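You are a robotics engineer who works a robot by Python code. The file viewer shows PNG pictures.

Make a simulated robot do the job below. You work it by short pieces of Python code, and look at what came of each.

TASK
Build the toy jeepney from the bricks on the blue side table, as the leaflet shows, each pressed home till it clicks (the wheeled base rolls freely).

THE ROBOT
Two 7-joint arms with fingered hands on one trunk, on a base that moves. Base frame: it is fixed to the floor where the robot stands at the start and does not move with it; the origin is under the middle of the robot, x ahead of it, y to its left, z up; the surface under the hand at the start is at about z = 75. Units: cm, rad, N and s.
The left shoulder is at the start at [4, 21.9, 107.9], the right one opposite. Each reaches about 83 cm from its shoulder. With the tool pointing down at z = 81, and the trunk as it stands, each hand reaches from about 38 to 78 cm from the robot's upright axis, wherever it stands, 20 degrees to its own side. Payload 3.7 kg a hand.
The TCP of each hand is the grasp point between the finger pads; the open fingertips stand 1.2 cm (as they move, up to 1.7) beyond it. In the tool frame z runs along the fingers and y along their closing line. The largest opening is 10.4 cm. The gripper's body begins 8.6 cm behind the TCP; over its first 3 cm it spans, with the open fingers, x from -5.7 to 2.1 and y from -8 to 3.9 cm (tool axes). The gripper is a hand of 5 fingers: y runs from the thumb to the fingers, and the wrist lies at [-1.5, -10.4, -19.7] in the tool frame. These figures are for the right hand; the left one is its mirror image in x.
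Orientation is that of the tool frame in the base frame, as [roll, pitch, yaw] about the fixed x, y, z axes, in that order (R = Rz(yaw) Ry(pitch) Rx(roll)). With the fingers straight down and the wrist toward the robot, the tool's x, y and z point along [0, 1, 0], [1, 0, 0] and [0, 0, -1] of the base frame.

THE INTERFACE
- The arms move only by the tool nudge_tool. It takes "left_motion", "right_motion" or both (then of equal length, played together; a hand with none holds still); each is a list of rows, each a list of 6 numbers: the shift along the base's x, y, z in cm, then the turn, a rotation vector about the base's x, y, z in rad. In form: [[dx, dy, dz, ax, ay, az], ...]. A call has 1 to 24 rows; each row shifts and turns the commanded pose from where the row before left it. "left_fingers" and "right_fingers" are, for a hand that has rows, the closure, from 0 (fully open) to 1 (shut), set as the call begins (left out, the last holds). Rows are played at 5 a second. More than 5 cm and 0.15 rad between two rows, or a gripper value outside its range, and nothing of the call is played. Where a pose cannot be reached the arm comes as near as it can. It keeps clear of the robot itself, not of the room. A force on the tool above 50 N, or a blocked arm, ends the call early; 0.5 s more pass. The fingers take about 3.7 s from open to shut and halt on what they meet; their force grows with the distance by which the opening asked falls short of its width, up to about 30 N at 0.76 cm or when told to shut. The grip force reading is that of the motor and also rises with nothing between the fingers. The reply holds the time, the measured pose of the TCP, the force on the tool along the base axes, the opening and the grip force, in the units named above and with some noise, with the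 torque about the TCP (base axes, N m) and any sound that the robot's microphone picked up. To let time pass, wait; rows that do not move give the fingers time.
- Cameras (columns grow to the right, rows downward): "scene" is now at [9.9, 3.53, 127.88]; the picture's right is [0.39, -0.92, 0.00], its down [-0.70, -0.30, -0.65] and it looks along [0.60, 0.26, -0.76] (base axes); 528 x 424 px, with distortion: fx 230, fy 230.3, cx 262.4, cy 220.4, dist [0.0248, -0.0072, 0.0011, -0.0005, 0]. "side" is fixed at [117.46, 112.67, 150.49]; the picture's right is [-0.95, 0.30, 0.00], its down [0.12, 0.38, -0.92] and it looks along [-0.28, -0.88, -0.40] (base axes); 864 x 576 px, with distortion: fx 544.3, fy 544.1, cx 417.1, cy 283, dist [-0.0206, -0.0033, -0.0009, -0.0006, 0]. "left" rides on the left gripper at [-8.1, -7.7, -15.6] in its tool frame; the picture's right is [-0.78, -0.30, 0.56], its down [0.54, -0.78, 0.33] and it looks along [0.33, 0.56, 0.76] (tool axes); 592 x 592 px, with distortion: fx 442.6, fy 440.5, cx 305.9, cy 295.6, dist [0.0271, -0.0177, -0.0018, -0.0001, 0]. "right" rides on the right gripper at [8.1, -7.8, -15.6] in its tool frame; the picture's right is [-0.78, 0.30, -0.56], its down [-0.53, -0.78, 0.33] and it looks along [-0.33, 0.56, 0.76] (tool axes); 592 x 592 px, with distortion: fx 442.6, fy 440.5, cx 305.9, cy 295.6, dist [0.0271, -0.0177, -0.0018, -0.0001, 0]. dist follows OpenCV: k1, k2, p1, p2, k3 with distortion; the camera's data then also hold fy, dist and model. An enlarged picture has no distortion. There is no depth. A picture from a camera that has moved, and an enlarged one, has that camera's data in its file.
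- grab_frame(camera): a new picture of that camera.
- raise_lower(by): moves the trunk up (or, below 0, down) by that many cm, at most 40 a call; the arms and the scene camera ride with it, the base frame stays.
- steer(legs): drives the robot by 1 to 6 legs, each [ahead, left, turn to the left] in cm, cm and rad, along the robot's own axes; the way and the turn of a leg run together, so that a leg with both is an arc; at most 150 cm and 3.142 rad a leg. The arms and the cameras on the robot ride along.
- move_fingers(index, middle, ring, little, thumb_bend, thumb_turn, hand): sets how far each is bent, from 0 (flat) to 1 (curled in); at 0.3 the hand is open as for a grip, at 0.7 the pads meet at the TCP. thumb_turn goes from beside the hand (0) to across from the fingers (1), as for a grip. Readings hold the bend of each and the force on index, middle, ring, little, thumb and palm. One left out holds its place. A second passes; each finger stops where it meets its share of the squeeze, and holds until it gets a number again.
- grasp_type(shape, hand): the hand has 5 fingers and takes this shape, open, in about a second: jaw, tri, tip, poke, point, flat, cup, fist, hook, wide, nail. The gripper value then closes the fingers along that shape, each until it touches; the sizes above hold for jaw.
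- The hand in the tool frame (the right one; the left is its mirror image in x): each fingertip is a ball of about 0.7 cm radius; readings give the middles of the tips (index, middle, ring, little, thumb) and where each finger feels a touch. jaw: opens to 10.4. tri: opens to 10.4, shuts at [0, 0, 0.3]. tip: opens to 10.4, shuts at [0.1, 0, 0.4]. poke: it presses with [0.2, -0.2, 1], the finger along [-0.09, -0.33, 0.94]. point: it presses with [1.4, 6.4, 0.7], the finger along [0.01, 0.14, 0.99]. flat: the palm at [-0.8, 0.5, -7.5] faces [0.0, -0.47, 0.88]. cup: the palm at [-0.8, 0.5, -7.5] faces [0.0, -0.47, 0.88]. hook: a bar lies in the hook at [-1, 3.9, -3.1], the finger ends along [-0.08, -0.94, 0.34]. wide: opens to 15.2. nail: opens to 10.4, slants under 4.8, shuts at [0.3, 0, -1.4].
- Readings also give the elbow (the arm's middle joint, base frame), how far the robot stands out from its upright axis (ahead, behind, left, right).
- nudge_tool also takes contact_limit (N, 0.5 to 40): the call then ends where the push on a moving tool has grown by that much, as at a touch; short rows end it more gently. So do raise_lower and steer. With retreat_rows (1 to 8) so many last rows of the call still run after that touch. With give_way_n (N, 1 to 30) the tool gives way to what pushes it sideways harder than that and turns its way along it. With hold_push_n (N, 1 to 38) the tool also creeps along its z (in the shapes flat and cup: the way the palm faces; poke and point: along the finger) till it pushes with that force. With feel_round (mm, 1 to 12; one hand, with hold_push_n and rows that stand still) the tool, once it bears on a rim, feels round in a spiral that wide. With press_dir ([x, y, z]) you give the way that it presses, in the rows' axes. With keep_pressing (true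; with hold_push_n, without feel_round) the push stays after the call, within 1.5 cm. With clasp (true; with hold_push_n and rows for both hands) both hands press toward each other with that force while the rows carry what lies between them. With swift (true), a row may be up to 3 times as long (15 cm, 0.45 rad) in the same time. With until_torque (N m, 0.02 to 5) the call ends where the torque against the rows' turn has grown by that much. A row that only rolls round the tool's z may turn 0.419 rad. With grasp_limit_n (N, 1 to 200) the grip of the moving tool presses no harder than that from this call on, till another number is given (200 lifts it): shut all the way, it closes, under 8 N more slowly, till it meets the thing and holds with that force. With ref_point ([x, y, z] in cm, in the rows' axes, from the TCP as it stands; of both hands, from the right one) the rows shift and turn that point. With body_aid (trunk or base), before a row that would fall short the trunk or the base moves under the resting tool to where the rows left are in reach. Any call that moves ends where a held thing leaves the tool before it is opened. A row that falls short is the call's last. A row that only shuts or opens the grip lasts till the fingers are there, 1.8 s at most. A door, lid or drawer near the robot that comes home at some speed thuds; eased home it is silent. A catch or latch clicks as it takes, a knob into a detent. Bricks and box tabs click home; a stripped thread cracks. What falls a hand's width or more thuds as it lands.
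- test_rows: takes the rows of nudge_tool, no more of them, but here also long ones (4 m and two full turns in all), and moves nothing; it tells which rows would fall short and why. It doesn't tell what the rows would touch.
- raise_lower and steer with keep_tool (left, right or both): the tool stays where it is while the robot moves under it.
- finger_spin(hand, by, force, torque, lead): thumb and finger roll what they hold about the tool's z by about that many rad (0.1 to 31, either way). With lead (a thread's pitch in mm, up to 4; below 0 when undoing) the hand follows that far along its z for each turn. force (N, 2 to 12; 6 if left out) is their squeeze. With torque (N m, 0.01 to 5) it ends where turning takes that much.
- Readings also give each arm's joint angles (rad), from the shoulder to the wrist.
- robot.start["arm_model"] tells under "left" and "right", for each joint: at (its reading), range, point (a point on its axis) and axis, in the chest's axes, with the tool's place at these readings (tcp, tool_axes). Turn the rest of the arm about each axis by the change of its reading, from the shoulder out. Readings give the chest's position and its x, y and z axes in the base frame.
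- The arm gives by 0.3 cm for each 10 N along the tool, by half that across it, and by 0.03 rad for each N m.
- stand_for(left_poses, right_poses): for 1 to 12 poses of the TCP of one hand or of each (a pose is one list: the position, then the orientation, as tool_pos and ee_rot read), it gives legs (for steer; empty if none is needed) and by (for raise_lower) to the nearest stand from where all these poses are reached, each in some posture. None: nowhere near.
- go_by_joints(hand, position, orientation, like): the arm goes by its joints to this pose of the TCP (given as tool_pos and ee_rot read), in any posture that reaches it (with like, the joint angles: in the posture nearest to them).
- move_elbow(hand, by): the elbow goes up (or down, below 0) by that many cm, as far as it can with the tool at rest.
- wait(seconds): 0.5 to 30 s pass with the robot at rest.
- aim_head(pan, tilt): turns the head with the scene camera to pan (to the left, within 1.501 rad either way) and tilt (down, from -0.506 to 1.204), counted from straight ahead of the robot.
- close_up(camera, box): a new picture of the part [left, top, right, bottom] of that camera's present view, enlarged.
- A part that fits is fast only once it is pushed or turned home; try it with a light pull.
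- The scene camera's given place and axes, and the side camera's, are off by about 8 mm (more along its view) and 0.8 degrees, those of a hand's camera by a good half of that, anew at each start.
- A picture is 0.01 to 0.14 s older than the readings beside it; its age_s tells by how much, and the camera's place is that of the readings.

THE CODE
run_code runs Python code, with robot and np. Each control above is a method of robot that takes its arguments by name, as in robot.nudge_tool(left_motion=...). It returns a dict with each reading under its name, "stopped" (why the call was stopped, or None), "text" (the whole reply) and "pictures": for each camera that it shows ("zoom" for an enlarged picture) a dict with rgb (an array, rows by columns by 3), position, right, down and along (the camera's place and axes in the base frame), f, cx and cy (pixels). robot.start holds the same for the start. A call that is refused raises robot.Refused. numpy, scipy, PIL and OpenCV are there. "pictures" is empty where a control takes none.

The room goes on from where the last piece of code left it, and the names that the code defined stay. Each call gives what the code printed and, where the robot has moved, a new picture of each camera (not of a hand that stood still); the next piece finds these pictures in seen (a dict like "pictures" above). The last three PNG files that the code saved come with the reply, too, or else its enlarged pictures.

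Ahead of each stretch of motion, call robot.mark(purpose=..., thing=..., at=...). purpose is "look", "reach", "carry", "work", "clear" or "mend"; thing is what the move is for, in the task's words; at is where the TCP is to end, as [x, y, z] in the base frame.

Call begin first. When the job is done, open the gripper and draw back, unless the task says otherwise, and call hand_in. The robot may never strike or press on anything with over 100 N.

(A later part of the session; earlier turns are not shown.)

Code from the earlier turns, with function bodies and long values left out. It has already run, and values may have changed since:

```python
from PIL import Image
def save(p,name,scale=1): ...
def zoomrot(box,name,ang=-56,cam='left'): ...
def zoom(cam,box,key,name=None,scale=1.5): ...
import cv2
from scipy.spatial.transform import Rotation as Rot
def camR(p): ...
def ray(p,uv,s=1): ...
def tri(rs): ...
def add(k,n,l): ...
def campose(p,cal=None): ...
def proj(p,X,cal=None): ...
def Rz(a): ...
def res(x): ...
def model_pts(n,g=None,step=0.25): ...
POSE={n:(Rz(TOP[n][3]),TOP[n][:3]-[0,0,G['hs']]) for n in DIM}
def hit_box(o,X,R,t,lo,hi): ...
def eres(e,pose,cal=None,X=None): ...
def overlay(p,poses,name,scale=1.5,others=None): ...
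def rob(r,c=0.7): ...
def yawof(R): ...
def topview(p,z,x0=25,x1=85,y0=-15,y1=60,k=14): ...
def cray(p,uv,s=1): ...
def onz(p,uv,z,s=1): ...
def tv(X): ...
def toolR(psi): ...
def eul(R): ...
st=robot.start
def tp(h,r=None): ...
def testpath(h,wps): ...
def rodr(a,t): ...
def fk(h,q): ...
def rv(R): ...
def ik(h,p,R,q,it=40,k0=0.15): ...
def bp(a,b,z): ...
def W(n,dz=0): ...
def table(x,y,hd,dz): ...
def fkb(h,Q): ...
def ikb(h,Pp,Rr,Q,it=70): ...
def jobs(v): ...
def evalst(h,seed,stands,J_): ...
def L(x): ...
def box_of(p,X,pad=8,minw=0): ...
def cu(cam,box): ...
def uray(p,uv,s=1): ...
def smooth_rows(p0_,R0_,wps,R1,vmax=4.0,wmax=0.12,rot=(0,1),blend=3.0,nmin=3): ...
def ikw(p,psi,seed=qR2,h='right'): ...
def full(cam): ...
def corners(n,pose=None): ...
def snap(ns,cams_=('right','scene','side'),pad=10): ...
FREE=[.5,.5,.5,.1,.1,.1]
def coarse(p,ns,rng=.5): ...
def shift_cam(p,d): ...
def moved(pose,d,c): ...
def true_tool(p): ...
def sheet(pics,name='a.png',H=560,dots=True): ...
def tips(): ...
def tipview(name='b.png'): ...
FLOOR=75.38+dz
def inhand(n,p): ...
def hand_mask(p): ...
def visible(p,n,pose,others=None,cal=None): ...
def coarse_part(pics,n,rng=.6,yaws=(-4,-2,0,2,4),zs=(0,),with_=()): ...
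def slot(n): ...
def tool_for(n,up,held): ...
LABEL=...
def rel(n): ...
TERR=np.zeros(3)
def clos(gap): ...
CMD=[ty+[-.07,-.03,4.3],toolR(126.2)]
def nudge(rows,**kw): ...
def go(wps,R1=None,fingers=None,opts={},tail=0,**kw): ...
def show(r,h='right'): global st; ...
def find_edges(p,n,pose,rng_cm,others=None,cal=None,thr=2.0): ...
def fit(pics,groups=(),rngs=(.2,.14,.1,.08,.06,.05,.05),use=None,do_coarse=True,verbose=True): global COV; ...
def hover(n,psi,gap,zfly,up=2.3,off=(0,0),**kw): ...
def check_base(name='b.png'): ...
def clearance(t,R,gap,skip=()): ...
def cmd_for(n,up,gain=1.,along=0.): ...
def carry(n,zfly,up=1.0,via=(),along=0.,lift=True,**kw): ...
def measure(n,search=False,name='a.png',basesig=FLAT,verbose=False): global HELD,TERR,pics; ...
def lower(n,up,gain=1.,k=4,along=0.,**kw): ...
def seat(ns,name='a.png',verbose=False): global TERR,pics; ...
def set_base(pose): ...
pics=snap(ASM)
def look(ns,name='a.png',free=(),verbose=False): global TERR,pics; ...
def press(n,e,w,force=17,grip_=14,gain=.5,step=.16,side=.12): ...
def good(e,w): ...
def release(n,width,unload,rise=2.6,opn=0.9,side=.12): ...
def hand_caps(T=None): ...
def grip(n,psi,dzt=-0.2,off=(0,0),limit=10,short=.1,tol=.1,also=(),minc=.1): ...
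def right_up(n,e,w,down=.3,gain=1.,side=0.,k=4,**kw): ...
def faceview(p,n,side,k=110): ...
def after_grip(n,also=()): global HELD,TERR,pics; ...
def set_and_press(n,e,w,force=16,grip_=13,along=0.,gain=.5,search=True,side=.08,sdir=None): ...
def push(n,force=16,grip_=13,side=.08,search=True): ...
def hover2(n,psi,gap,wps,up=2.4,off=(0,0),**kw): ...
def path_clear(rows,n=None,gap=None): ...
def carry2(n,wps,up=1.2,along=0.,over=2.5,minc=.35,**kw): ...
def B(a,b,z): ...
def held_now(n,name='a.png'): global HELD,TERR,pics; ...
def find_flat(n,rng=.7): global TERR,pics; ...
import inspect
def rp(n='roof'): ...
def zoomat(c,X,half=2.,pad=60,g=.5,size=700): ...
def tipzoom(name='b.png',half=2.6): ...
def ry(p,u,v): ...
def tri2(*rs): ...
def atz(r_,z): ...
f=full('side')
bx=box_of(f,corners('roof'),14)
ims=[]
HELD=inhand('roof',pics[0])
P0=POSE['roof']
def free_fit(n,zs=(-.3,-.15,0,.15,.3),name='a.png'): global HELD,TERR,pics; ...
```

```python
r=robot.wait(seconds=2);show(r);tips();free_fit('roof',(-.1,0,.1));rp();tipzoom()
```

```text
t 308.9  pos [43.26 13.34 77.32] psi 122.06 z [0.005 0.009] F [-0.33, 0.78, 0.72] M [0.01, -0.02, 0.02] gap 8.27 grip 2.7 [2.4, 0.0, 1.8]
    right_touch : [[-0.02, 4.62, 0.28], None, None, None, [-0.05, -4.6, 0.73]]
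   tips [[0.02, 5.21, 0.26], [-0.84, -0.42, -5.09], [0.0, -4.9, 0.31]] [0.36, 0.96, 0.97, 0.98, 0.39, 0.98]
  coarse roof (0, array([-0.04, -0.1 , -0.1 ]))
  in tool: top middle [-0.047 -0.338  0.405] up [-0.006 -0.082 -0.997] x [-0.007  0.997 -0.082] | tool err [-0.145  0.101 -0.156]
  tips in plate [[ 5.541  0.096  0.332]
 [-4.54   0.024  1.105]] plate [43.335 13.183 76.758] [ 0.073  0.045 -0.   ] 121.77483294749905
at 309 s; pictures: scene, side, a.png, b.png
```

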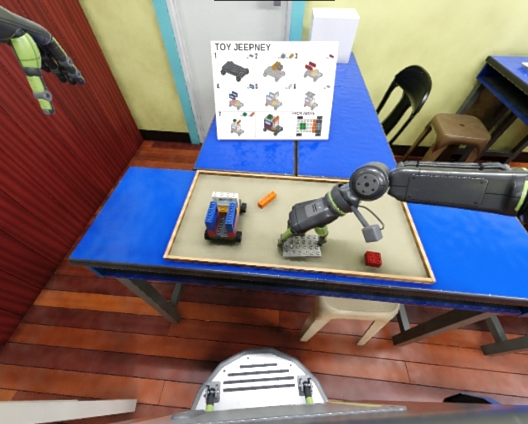

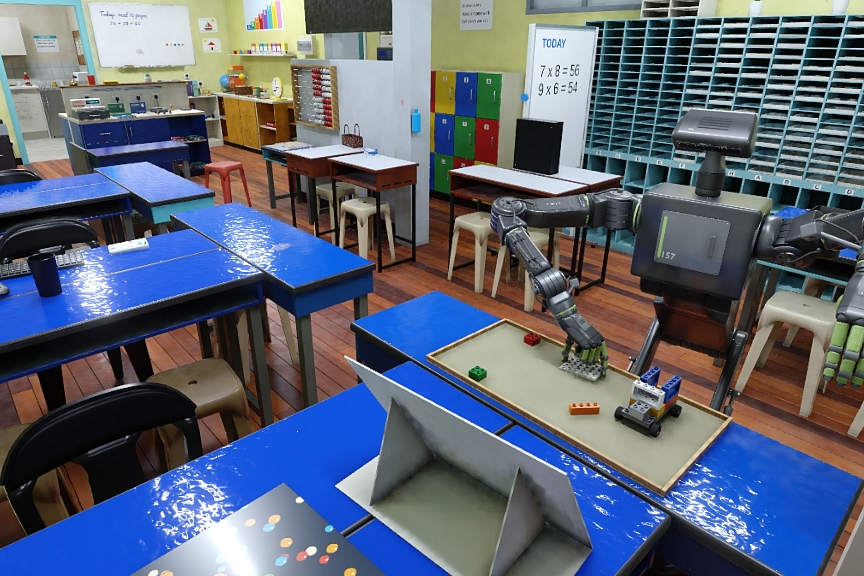

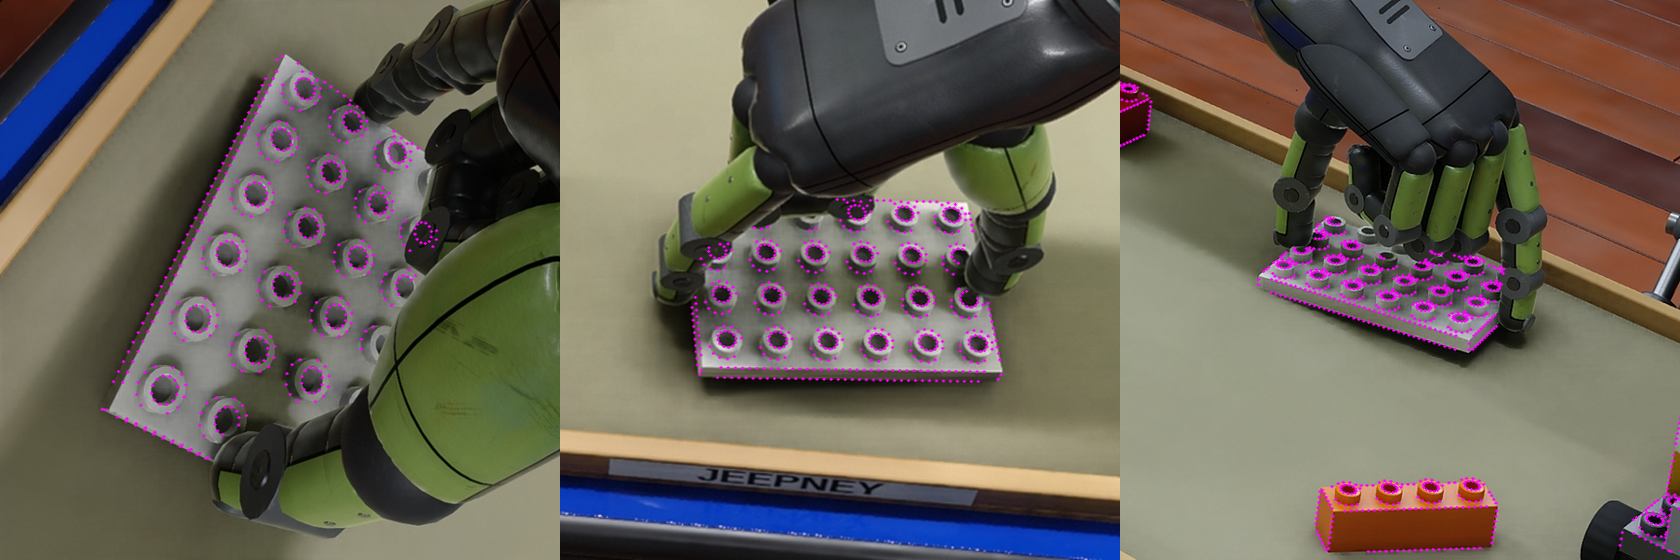

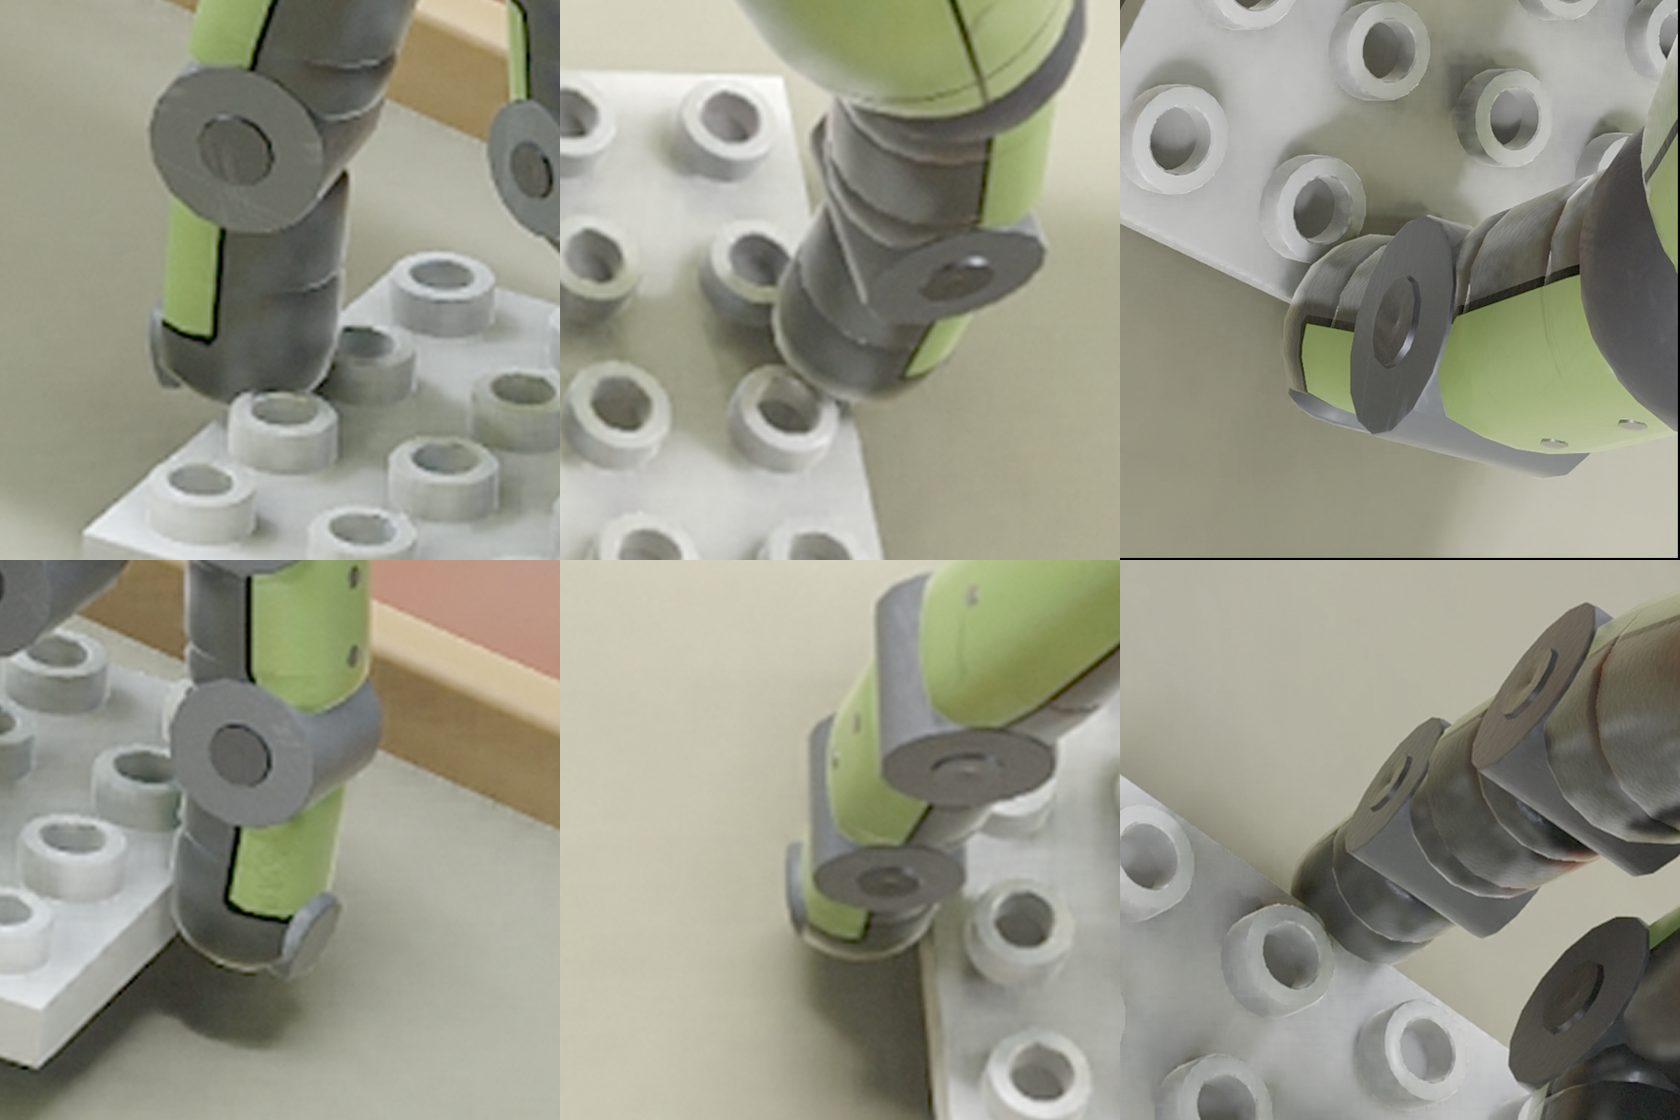

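```python
p5=cu('scene',[155,225,243,296]);p6=cu('scene',[365,235,453,306]);p7=cu('side',[460,300,550,360]);p8=cu('side',[670,385,760,445])
Image.fromarray(np.concatenate([np.asarray(p['rgb'],np.uint8) for p in(p7,p8)],1)).save('a.png')
Image.fromarray(cv2.resize(np.concatenate([np.asarray(p['rgb'],np.uint8) for p in(p5,p6)],1),None,fx=1.6,fy=1.6,interpolation=cv2.INTER_CUBIC)).save('b.png')
def swing_rows(dyaw,dtilt,shift=(0,0,0),n=20,tfrac=.35):
    Rr,tr=POSE['roof'];piv=tr+Rr@[-4.8,0,-.64];ax=-Rr[:,1].copy();ax[2]=0;ax/=np.linalg.norm(ax);t0=tp('right')[0]+TERR
    vv=np.minimum(1,np.minimum(np.arange(n)+.6,n-np.arange(n)-.6)/3);f=np.r_[0,np.cumsum(vv)]/vv.sum();g=np.clip(f/tfrac,0,1)
    D=[Rz(np.radians(dyaw)*a)@Rot.from_rotvec(ax*np.radians(dtilt)*b).as_matrix() for a,b in zip(f,g)]
    P_=[piv+d@(t0-piv)+np.array(shift)*a for d,a in zip(D,f)]
    return [[float(v) for v in np.r_[P_[i+1]-P_[i],rv(D[i+1]@D[i].T)]] for i in range(n)]
rows=swing_rows(83,7.5);print(np.array(rows).sum(0));print(robot.test_rows(right_motion=rows)['text'])
```

```text
[-1.653 -6.348  0.648  0.089  0.094  1.449]
every row is in reach
right fingertips at the last pose, as now bent (base frame): [[37.0, 4.7, 78.4], [42.3, 8.2, 83.0], [42.0, 9.8, 83.7], [41.6, 10.9, 84.3], [46.0, 9.0, 77.0]]
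at 309 s; pictures: scene, side, a.png, b.png
```

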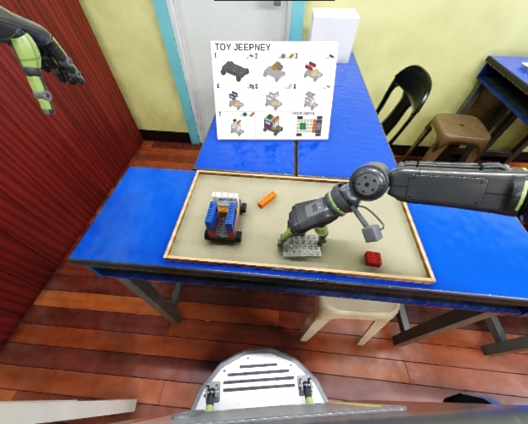

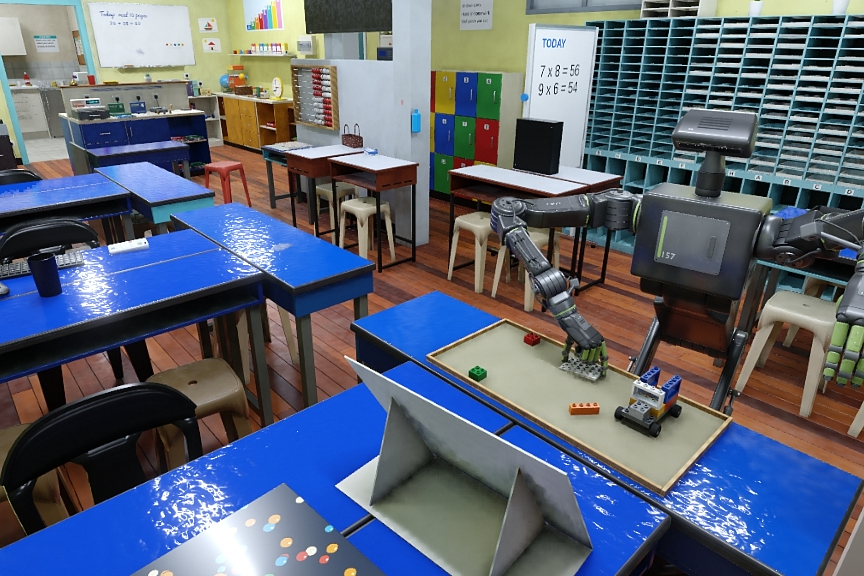

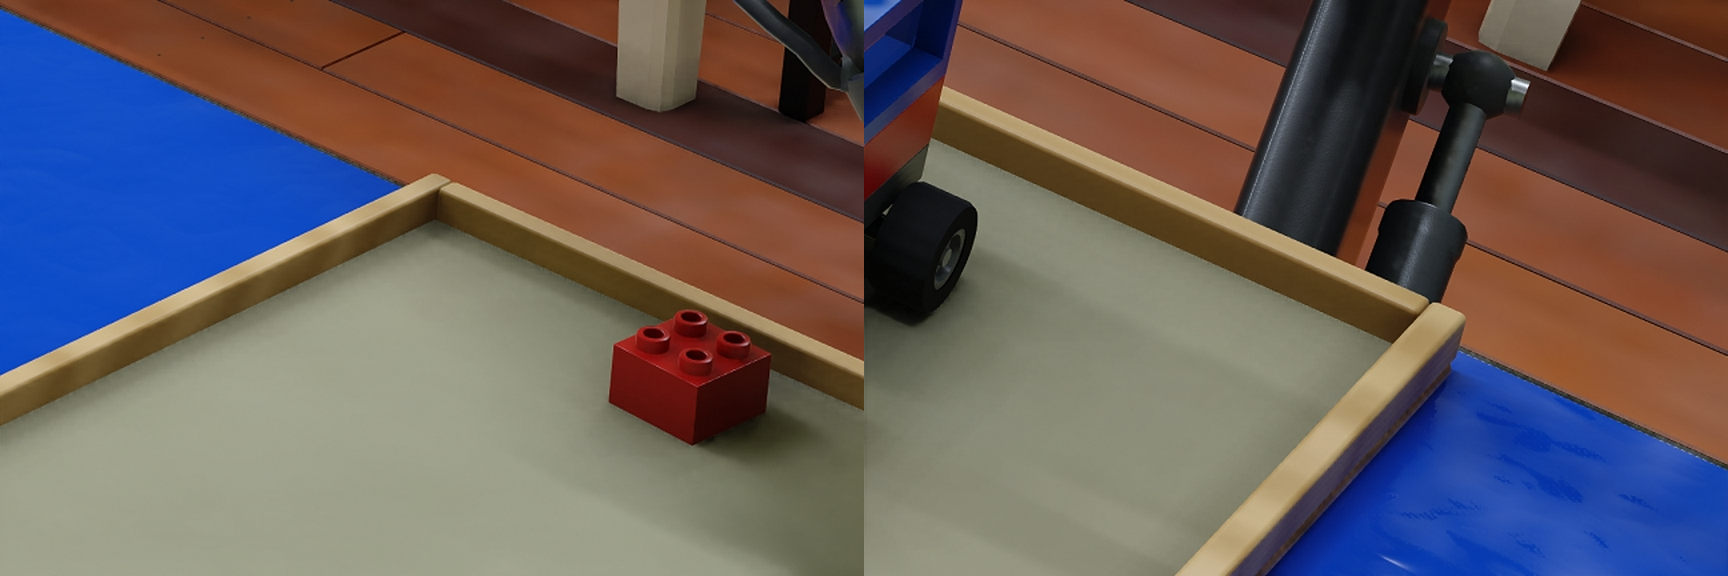

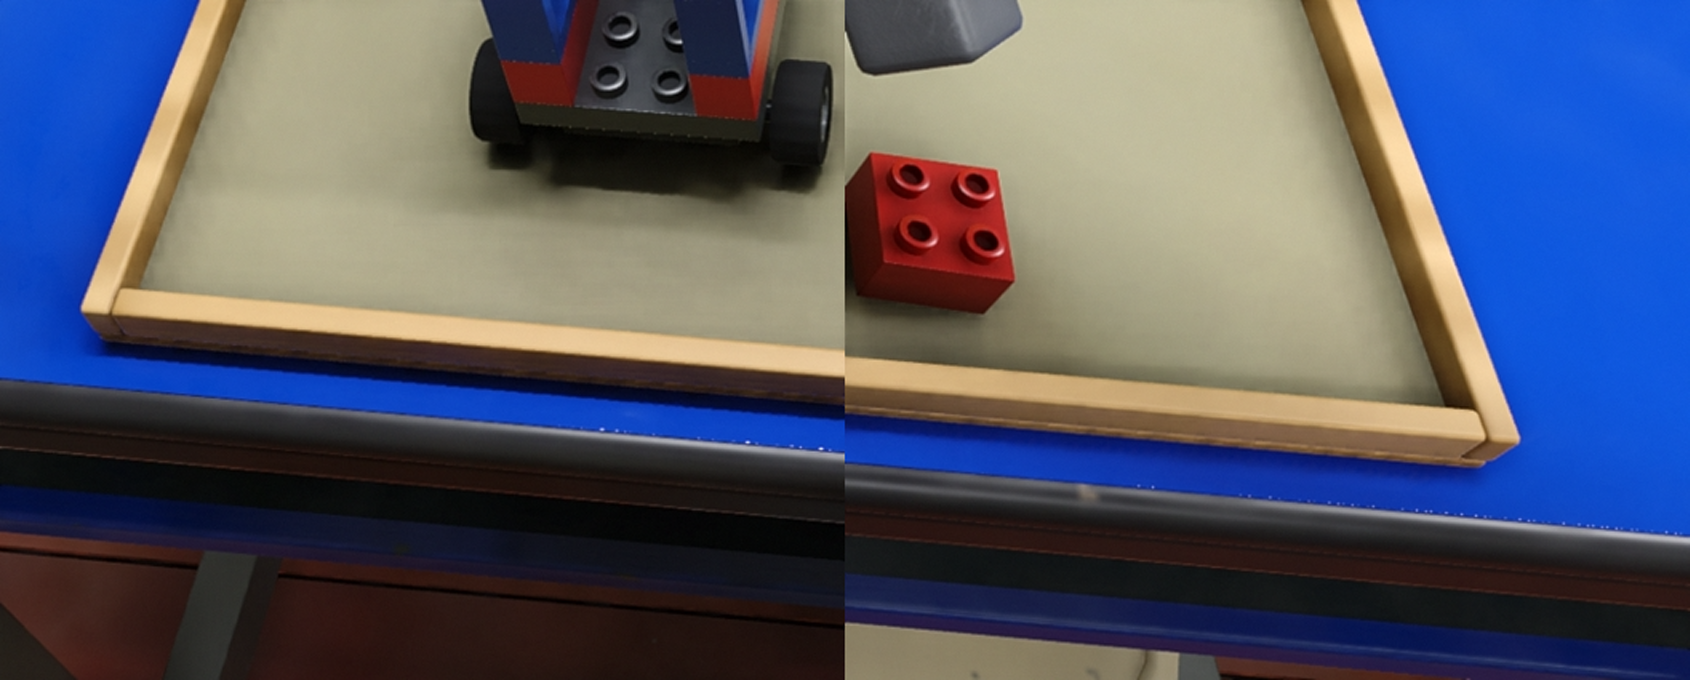

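```python
nn=np.array([.9086,.4177,0])
NL=tri2(ry(p5,121/1.6,288/1.6),ry(p8,1420-864,311));NR=tri2(ry(p6,(1476-845)/1.6,410/1.6),ry(p7,437,191));print(NL,NR,NL[0]@nn,NR[0]@nn)
for p,u,v in((p7,437,219),(p7,620,318),(p8,1391-864,342),(p8,936-864,138)): X=atz(ry(p,u,v),FLOOR);print(X,X@nn)
Rr,tr=POSE['roof'];piv=tr+Rr@[-4.8,0,-.64];print('pivot',piv,piv@nn)
print(st['right_joint angles'],st['right_elbow'],st["right joints allow a turn about the tool's z of"]);print([j['range'] for j in robot.start['arm_model']['right']['joints']] if 'joints' in robot.start['arm_model']['right'] else robot.start['arm_model']['right'].keys())
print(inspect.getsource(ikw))
```

```text
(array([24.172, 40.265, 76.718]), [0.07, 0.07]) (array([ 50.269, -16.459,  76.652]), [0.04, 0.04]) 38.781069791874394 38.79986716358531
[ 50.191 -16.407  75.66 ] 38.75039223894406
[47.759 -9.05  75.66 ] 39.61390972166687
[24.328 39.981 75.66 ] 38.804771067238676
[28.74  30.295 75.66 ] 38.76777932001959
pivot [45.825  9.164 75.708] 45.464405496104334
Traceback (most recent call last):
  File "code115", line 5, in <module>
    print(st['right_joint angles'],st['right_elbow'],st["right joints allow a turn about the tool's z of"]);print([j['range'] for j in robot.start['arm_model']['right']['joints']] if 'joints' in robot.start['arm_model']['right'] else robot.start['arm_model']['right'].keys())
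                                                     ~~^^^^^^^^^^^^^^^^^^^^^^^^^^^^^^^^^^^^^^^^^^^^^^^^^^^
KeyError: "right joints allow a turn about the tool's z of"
at 309 s; pictures: none, as the robot has not moved
```

```python
def follow(n,t0,R0_):
    t,R=tp('right');D=R@R0_.T;POSE[n]=(D@POSE[n][0],D@(POSE[n][1]-t0)+t)
def ramp_info():
    Rr,tr=POSE['roof'];lo=np.array([tr+Rr@[-4.8,s,-.64] for s in(-3.2,0,3.2)]);print('  low edge z',lo[:,2]-FLOOR,'from rim',lo@nn-38.78,'tilt',np.degrees(np.arcsin(Rr[2,:2])),'yaw',yawof(Rr)%360)
robot.mark(purpose='mend',thing=LABEL['roof'],at=[41.6,7.0,77.7])
rows=swing_rows(40,8.2,n=13,tfrac=.7);t0,R0_=tp('right')
r=nudge(rows);tips();follow('roof',t0,R0_);free_fit('roof',(-.2,0,.2));rp();ramp_info()
```

```text
t 311.8  pos [41.48 10.64 78.01] psi 162.23 z [-0.137  0.048] F [-0.6, -0.2, 2.4] M [-0.05, -0.1, -0.08] gap 8.27 grip 1.9 [2.3, 0.0, 2.9]
    right_touch : [[-0.04, 4.55, 0.45], None, None, None, [0.03, -4.61, 0.79]]
    measured - commanded [-0.061  0.206 -0.127] [ 0.001 -0.005 -0.   ]
   tips [[0.02, 5.04, 0.38], [-0.84, -0.42, -5.09], [0.08, -4.95, 0.32]] [0.36, 0.96, 0.97, 0.98, 0.39, 0.98]
  coarse roof (-1.5, array([-0.04, -0.16,  0.  ]))
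  in tool: top middle [ 0.13  -0.148  0.526] up [ 0.003 -0.081 -0.997] x [-0.028  0.996 -0.081] | tool err [ 0.048  0.007 -0.053]
  tips in plate [[ 5.184  0.038  0.365]
 [-4.766 -0.188  1.233]] plate [41.555 10.503 77.415] [ 0.075  0.214 -0.   ] 160.60364676271277
  low edge z [0.053 0.053 0.053] from rim [8.847 6.621 4.394] tilt [12.984 -0.002] yaw 160.60364676271277
at 312 s; pictures: scene, right, side, a.png
```

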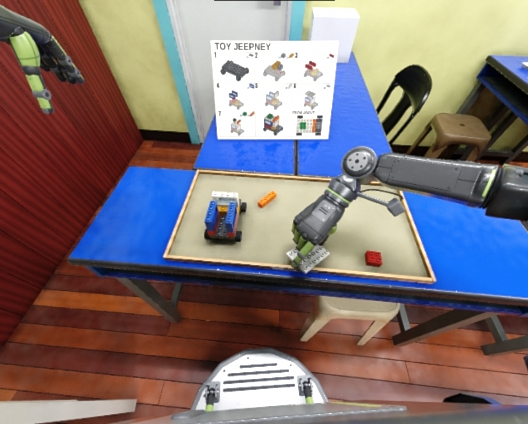

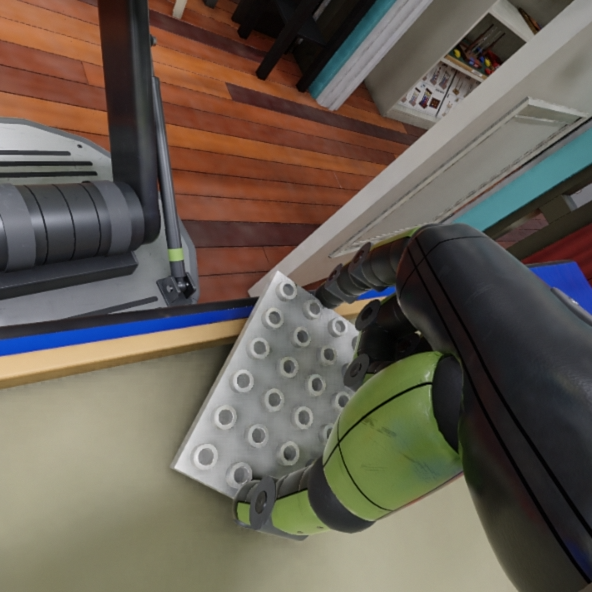

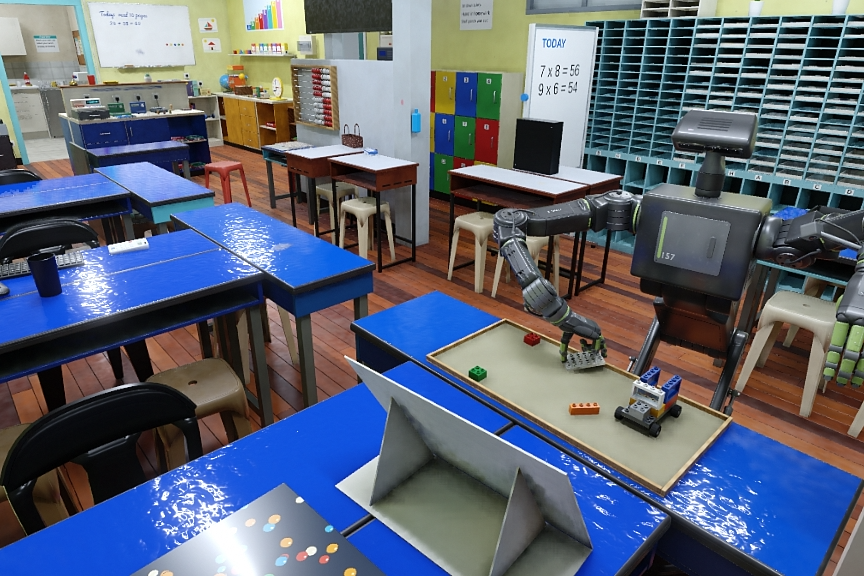

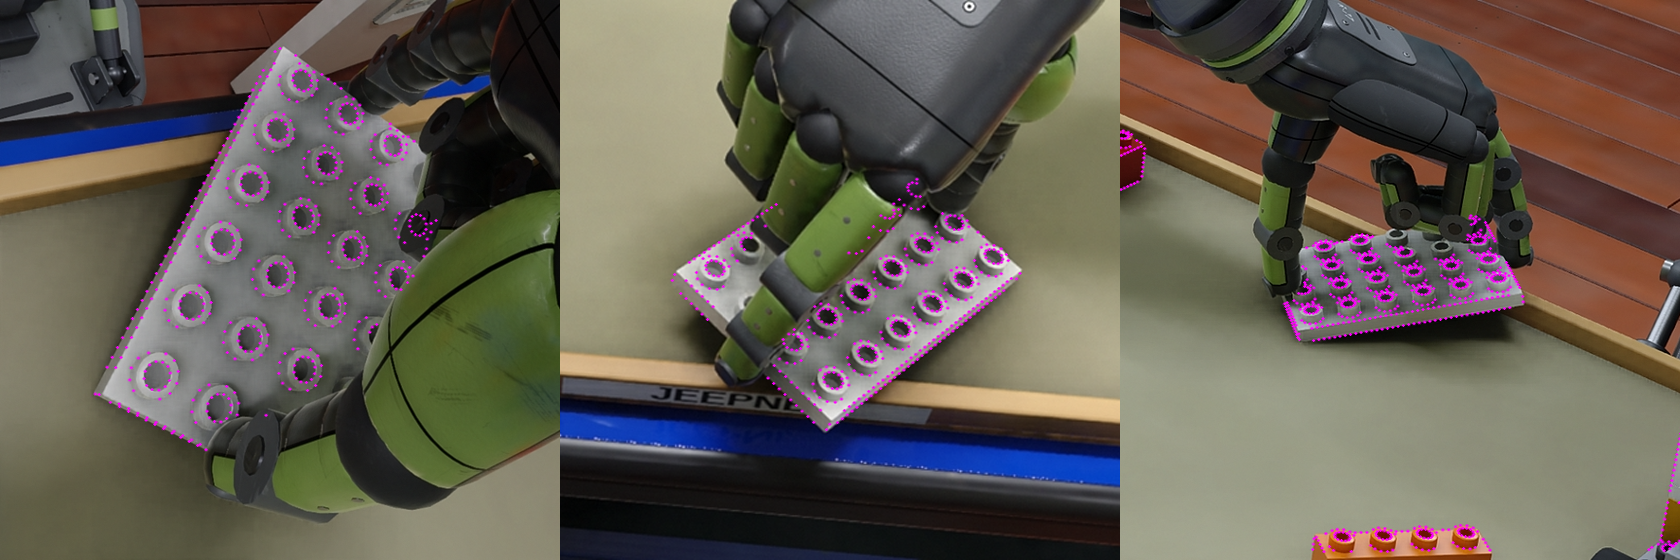

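```python
def swing2(yaws,tilts,shift=(0,0,0)):
    Rr,tr=POSE['roof'];piv=tr+Rr@[-4.8,0,-.64];ax=-Rr[:,1].copy();ax[2]=0;ax/=np.linalg.norm(ax);t0=tp('right')[0]+TERR
    D=[Rz(np.radians(a))@Rot.from_rotvec(ax*np.radians(b)).as_matrix() for a,b in zip(yaws,tilts)];n=len(D)-1
    P_=[piv+d@(t0-piv)+np.array(shift)*min(1,i/3) for i,d in enumerate(D)]
    return [[float(v) for v in np.r_[P_[i+1]-P_[i],rv(D[i+1]@D[i].T)]] for i in range(n)]
v=np.array([.25,.6,.9,1,1,1,1,1,.9,.7,.45,.2,0,0]);ys=np.r_[0,np.cumsum(v)]/v.sum()*44.3;ts=np.r_[np.zeros(11),-.5,-1.5,-2.6,-3.3]
rows=swing2(ys,ts,(0,0,.05));print(robot.test_rows(right_motion=rows)['text'].split('\n')[0]);t0,R0_=tp('right')
r=nudge(rows);tips();follow('roof',t0,R0_);free_fit('roof',(-.2,0,.2));rp();ramp_info()
```

```text
every row is in reach
t 314.8  pos [41.33  6.99 77.73] psi -153.37 z [-0.083 -0.043] F [-1.1, 0.3, 0.8] M [0.02, -0.04, -0.03] gap 8.42 grip 2.1 [2.2, 0.0, 2.8]
    right_touch : [[-0.01, 4.66, 0.37], None, None, None, [0.0, -4.55, 0.63]]
    measured - commanded [-0.173  0.082 -0.188] [-0.001  0.001  0.002]
   tips [[0.02, 5.04, 0.38], [-0.84, -0.42, -5.09], [-0.1, -4.95, 0.28]] [0.36, 0.96, 0.97, 0.98, 0.39, 0.98]
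  coarse roof (0, array([-0.1 ,  0.02,  0.  ]))
  in tool: top middle [ 0.131 -0.227  0.541] up [ 0.005 -0.081 -0.997] x [-0.019  0.997 -0.081] | tool err [-0.118  0.032 -0.04 ]
  tips in plate [[ 5.261 -0.008  0.363]
 [-4.681 -0.326  1.292]] plate [41.426  6.981 77.131] [-0.078  0.159  0.   ] -154.521981491753
  low edge z [-0.009 -0.004  0.002] from rim [6.343 6.388 6.433] tilt [10.129  0.093] yaw 205.478018508247
at 315 s; pictures: scene, right, side, a.png
```

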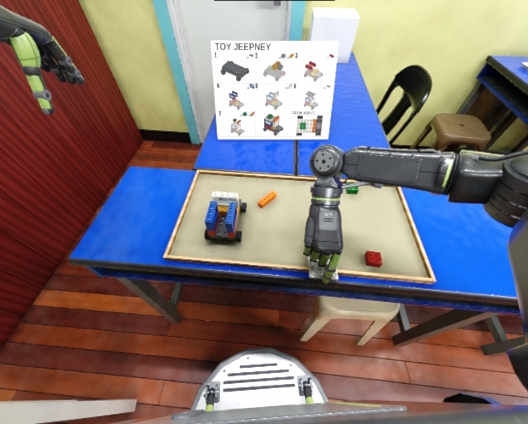

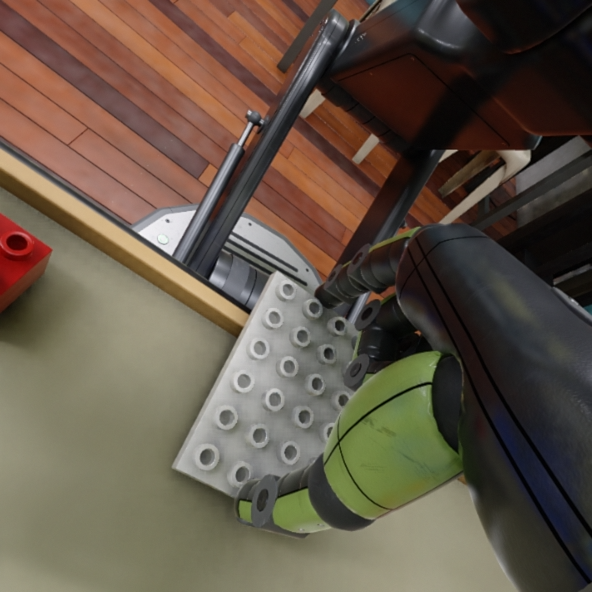

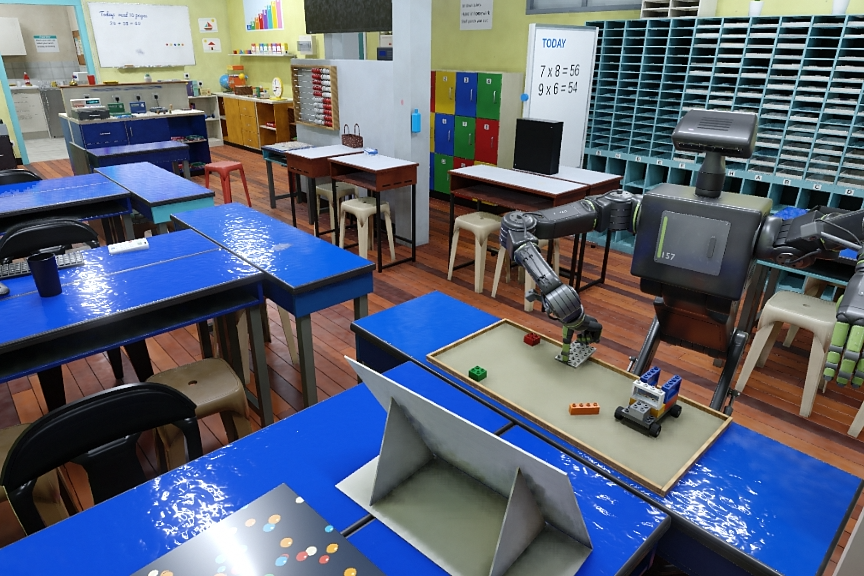

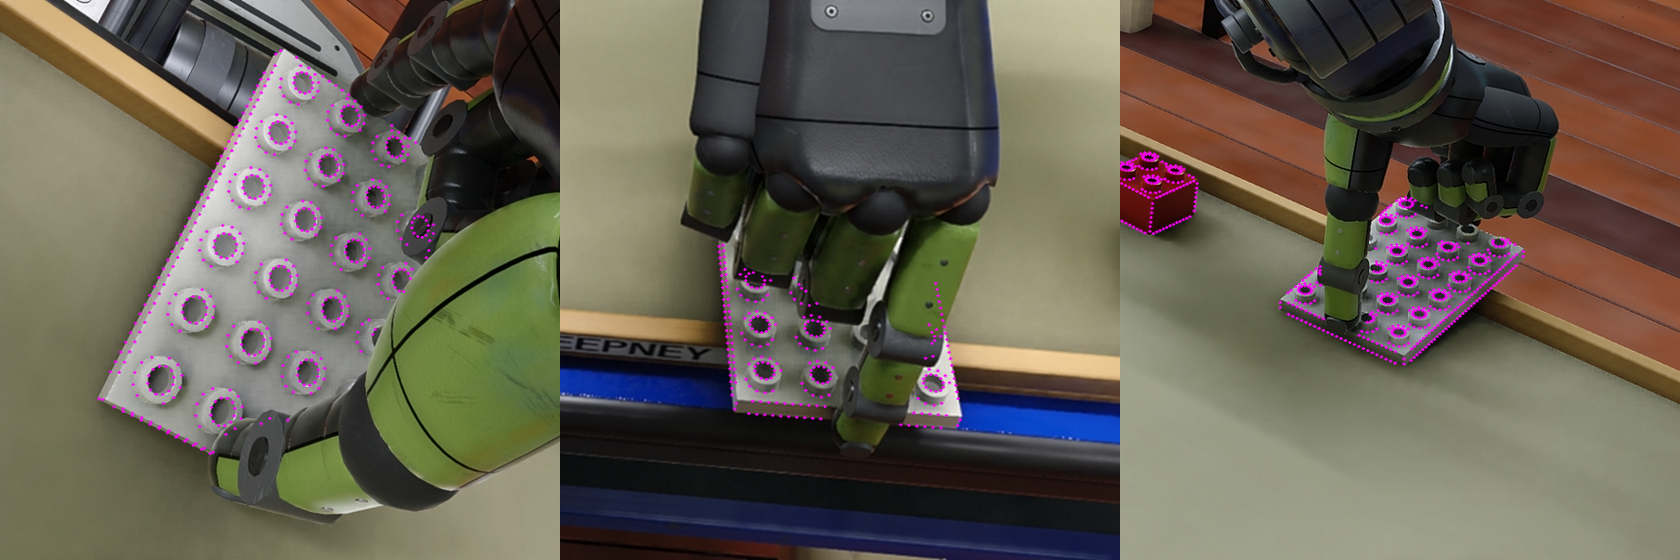

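```python
def ramp_tool():
    Rr,tr=POSE['roof'];return np.c_[Rr[:,0],-Rr[:,1],-Rr[:,2]]
R1=ramp_tool();print(yawof(R1)-90,np.linalg.det(R1))
w=rv(R1@CMD[1].T);d=POSE['roof'][1]+POSE['roof'][0][:,2]*2.4-(tp('right')[0]+TERR)
f=np.array([0,0,0,0,0,0,.3,.7,1,1,1,1,1,1,1,1,1,.8,.4]);f/=f.sum();z=np.zeros(19);z[:9]=[.02,.04,.05,.1,.35,.65,.7,.45,.15];z[-3:]=[-.15,-.3,-.25]
rows=[[float(v) for v in np.r_[d[:2]*a,b,w*a]] for a,b in zip(f,z)];print(d,np.linalg.norm(w)*f.max(),robot.test_rows(right_motion=rows)['text'].split('\n')[0])
robot.mark(purpose='reach',thing=LABEL['roof'],at=L(POSE['roof'][1]-[0,0,.2]))
r=nudge(rows,right_fingers=0.0);tips();free_fit('roof',(-.15,0,.15));rp();ramp_info()
```

```text
-244.521981491753 0.9999999999999991
[0.594 0.144 1.803] 0.1420245449307103 every row is in reach
t 320.1  pos [41.93  7.02 79.7 ] psi 115.36 z [-0.158 -0.072] F [-0.4, -0.7, -0.5] M [-0.02, 0.0, 0.0] gap 10.4 grip 0.1 [0.0, 0.0, 0.1]
    measured - commanded [-0.167 -0.032 -0.028] [ 0.005  0.    -0.003]
   tips [[0.01, 5.89, 0.13], [-0.89, -0.44, -4.67], [-0.02, -5.89, 0.22]] [0.3, 0.93, 0.95, 0.96, 0.3, 0.97]
  coarse roof (0, array([0.02, 0.02, 0.  ]))
  in tool: top middle [-0.015  0.13   2.559] up [ 0.002  0.001 -1.   ] x [ 1.    -0.001  0.002] | tool err [-0.074  0.004 -0.073]
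  tips in plate [[ 0.011 -5.758  3.084]
 [-0.001  6.022  2.964]] plate [41.41   6.959 77.105] [-0.074  0.157 -0.   ] -154.5525414625072
  low edge z [-0.012 -0.013 -0.014] from rim [6.327 6.369 6.411] tilt [ 9.924 -0.018] yaw 205.4474585374928
at 320 s; pictures: scene, right, side, a.png
```

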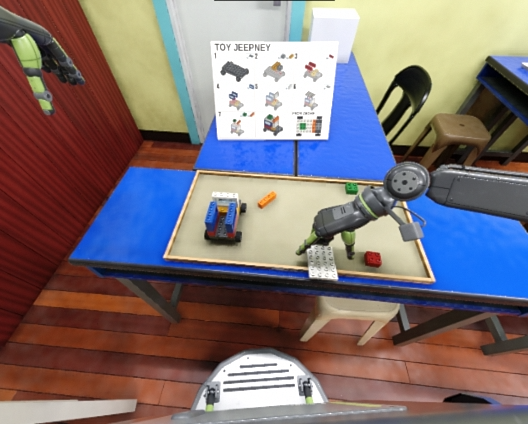

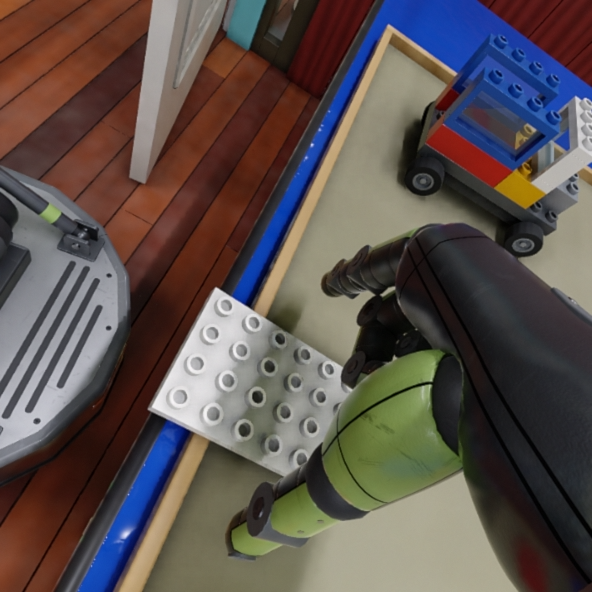

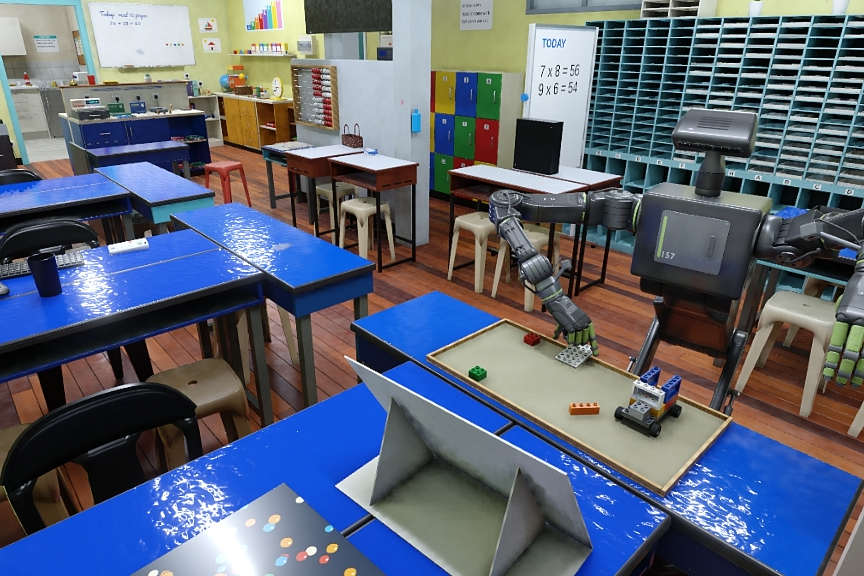

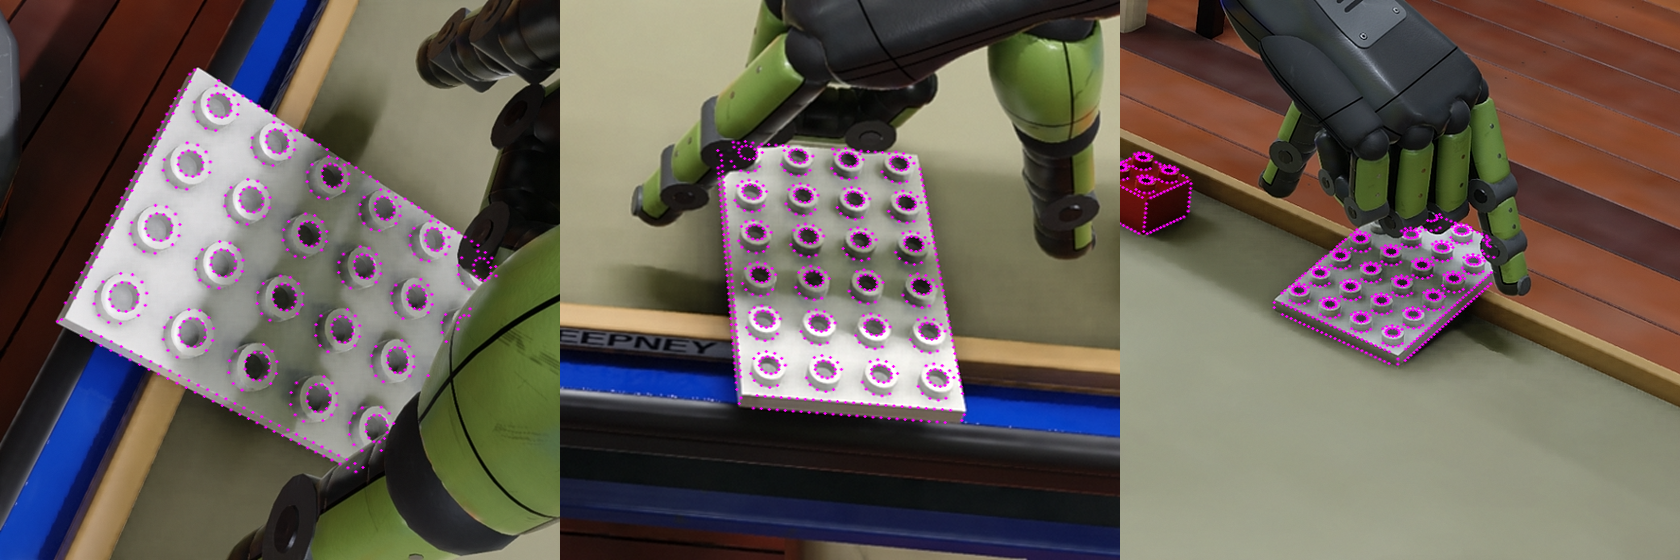

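```python
Rt=tp('right')[1];R1=Rot.from_rotvec(-Rt[:,0]*.012).as_matrix()@CMD[1]
r=go([CMD[0]+Rt@[-.015,.13,2.66]],R1,fingers=clos(7.1),vmax=.55)
tips();free_fit('roof',(-.1,0,.1));rp();tipzoom()
```

```text
t 322.0  pos [41.48  7.05 77.02] psi 115.59 z [-0.162 -0.063] F [-1.0, 0.9, 0.2] M [0.0, 0.01, 0.0] gap 7.2 grip 0.1 [0.1, 0.1, 0.0]
    measured - commanded [-0.153  0.066 -0.087] [ 0.003 -0.002  0.001]
   tips [[0.04, 4.27, 0.43], [-0.89, -0.44, -4.67], [-0.04, -4.3, 0.3]] [0.42, 0.93, 0.95, 0.96, 0.43, 1.0]
  coarse roof (0, array([ 0.02, -0.04,  0.  ]))
  in tool: top middle [ 0.017 -0.029 -0.189] up [ 0.004  0.01  -1.   ] x [1.    0.004 0.004] | tool err [-0.094 -0.071 -0.109]
  tips in plate [[ 0.033 -4.306  0.072]
 [-0.064  4.265  0.099]] plate [41.414  6.958 77.1  ] [-0.074  0.155 -0.   ] -154.5270604289129
at 322 s; pictures: scene, right, side, a.png, b.png
```

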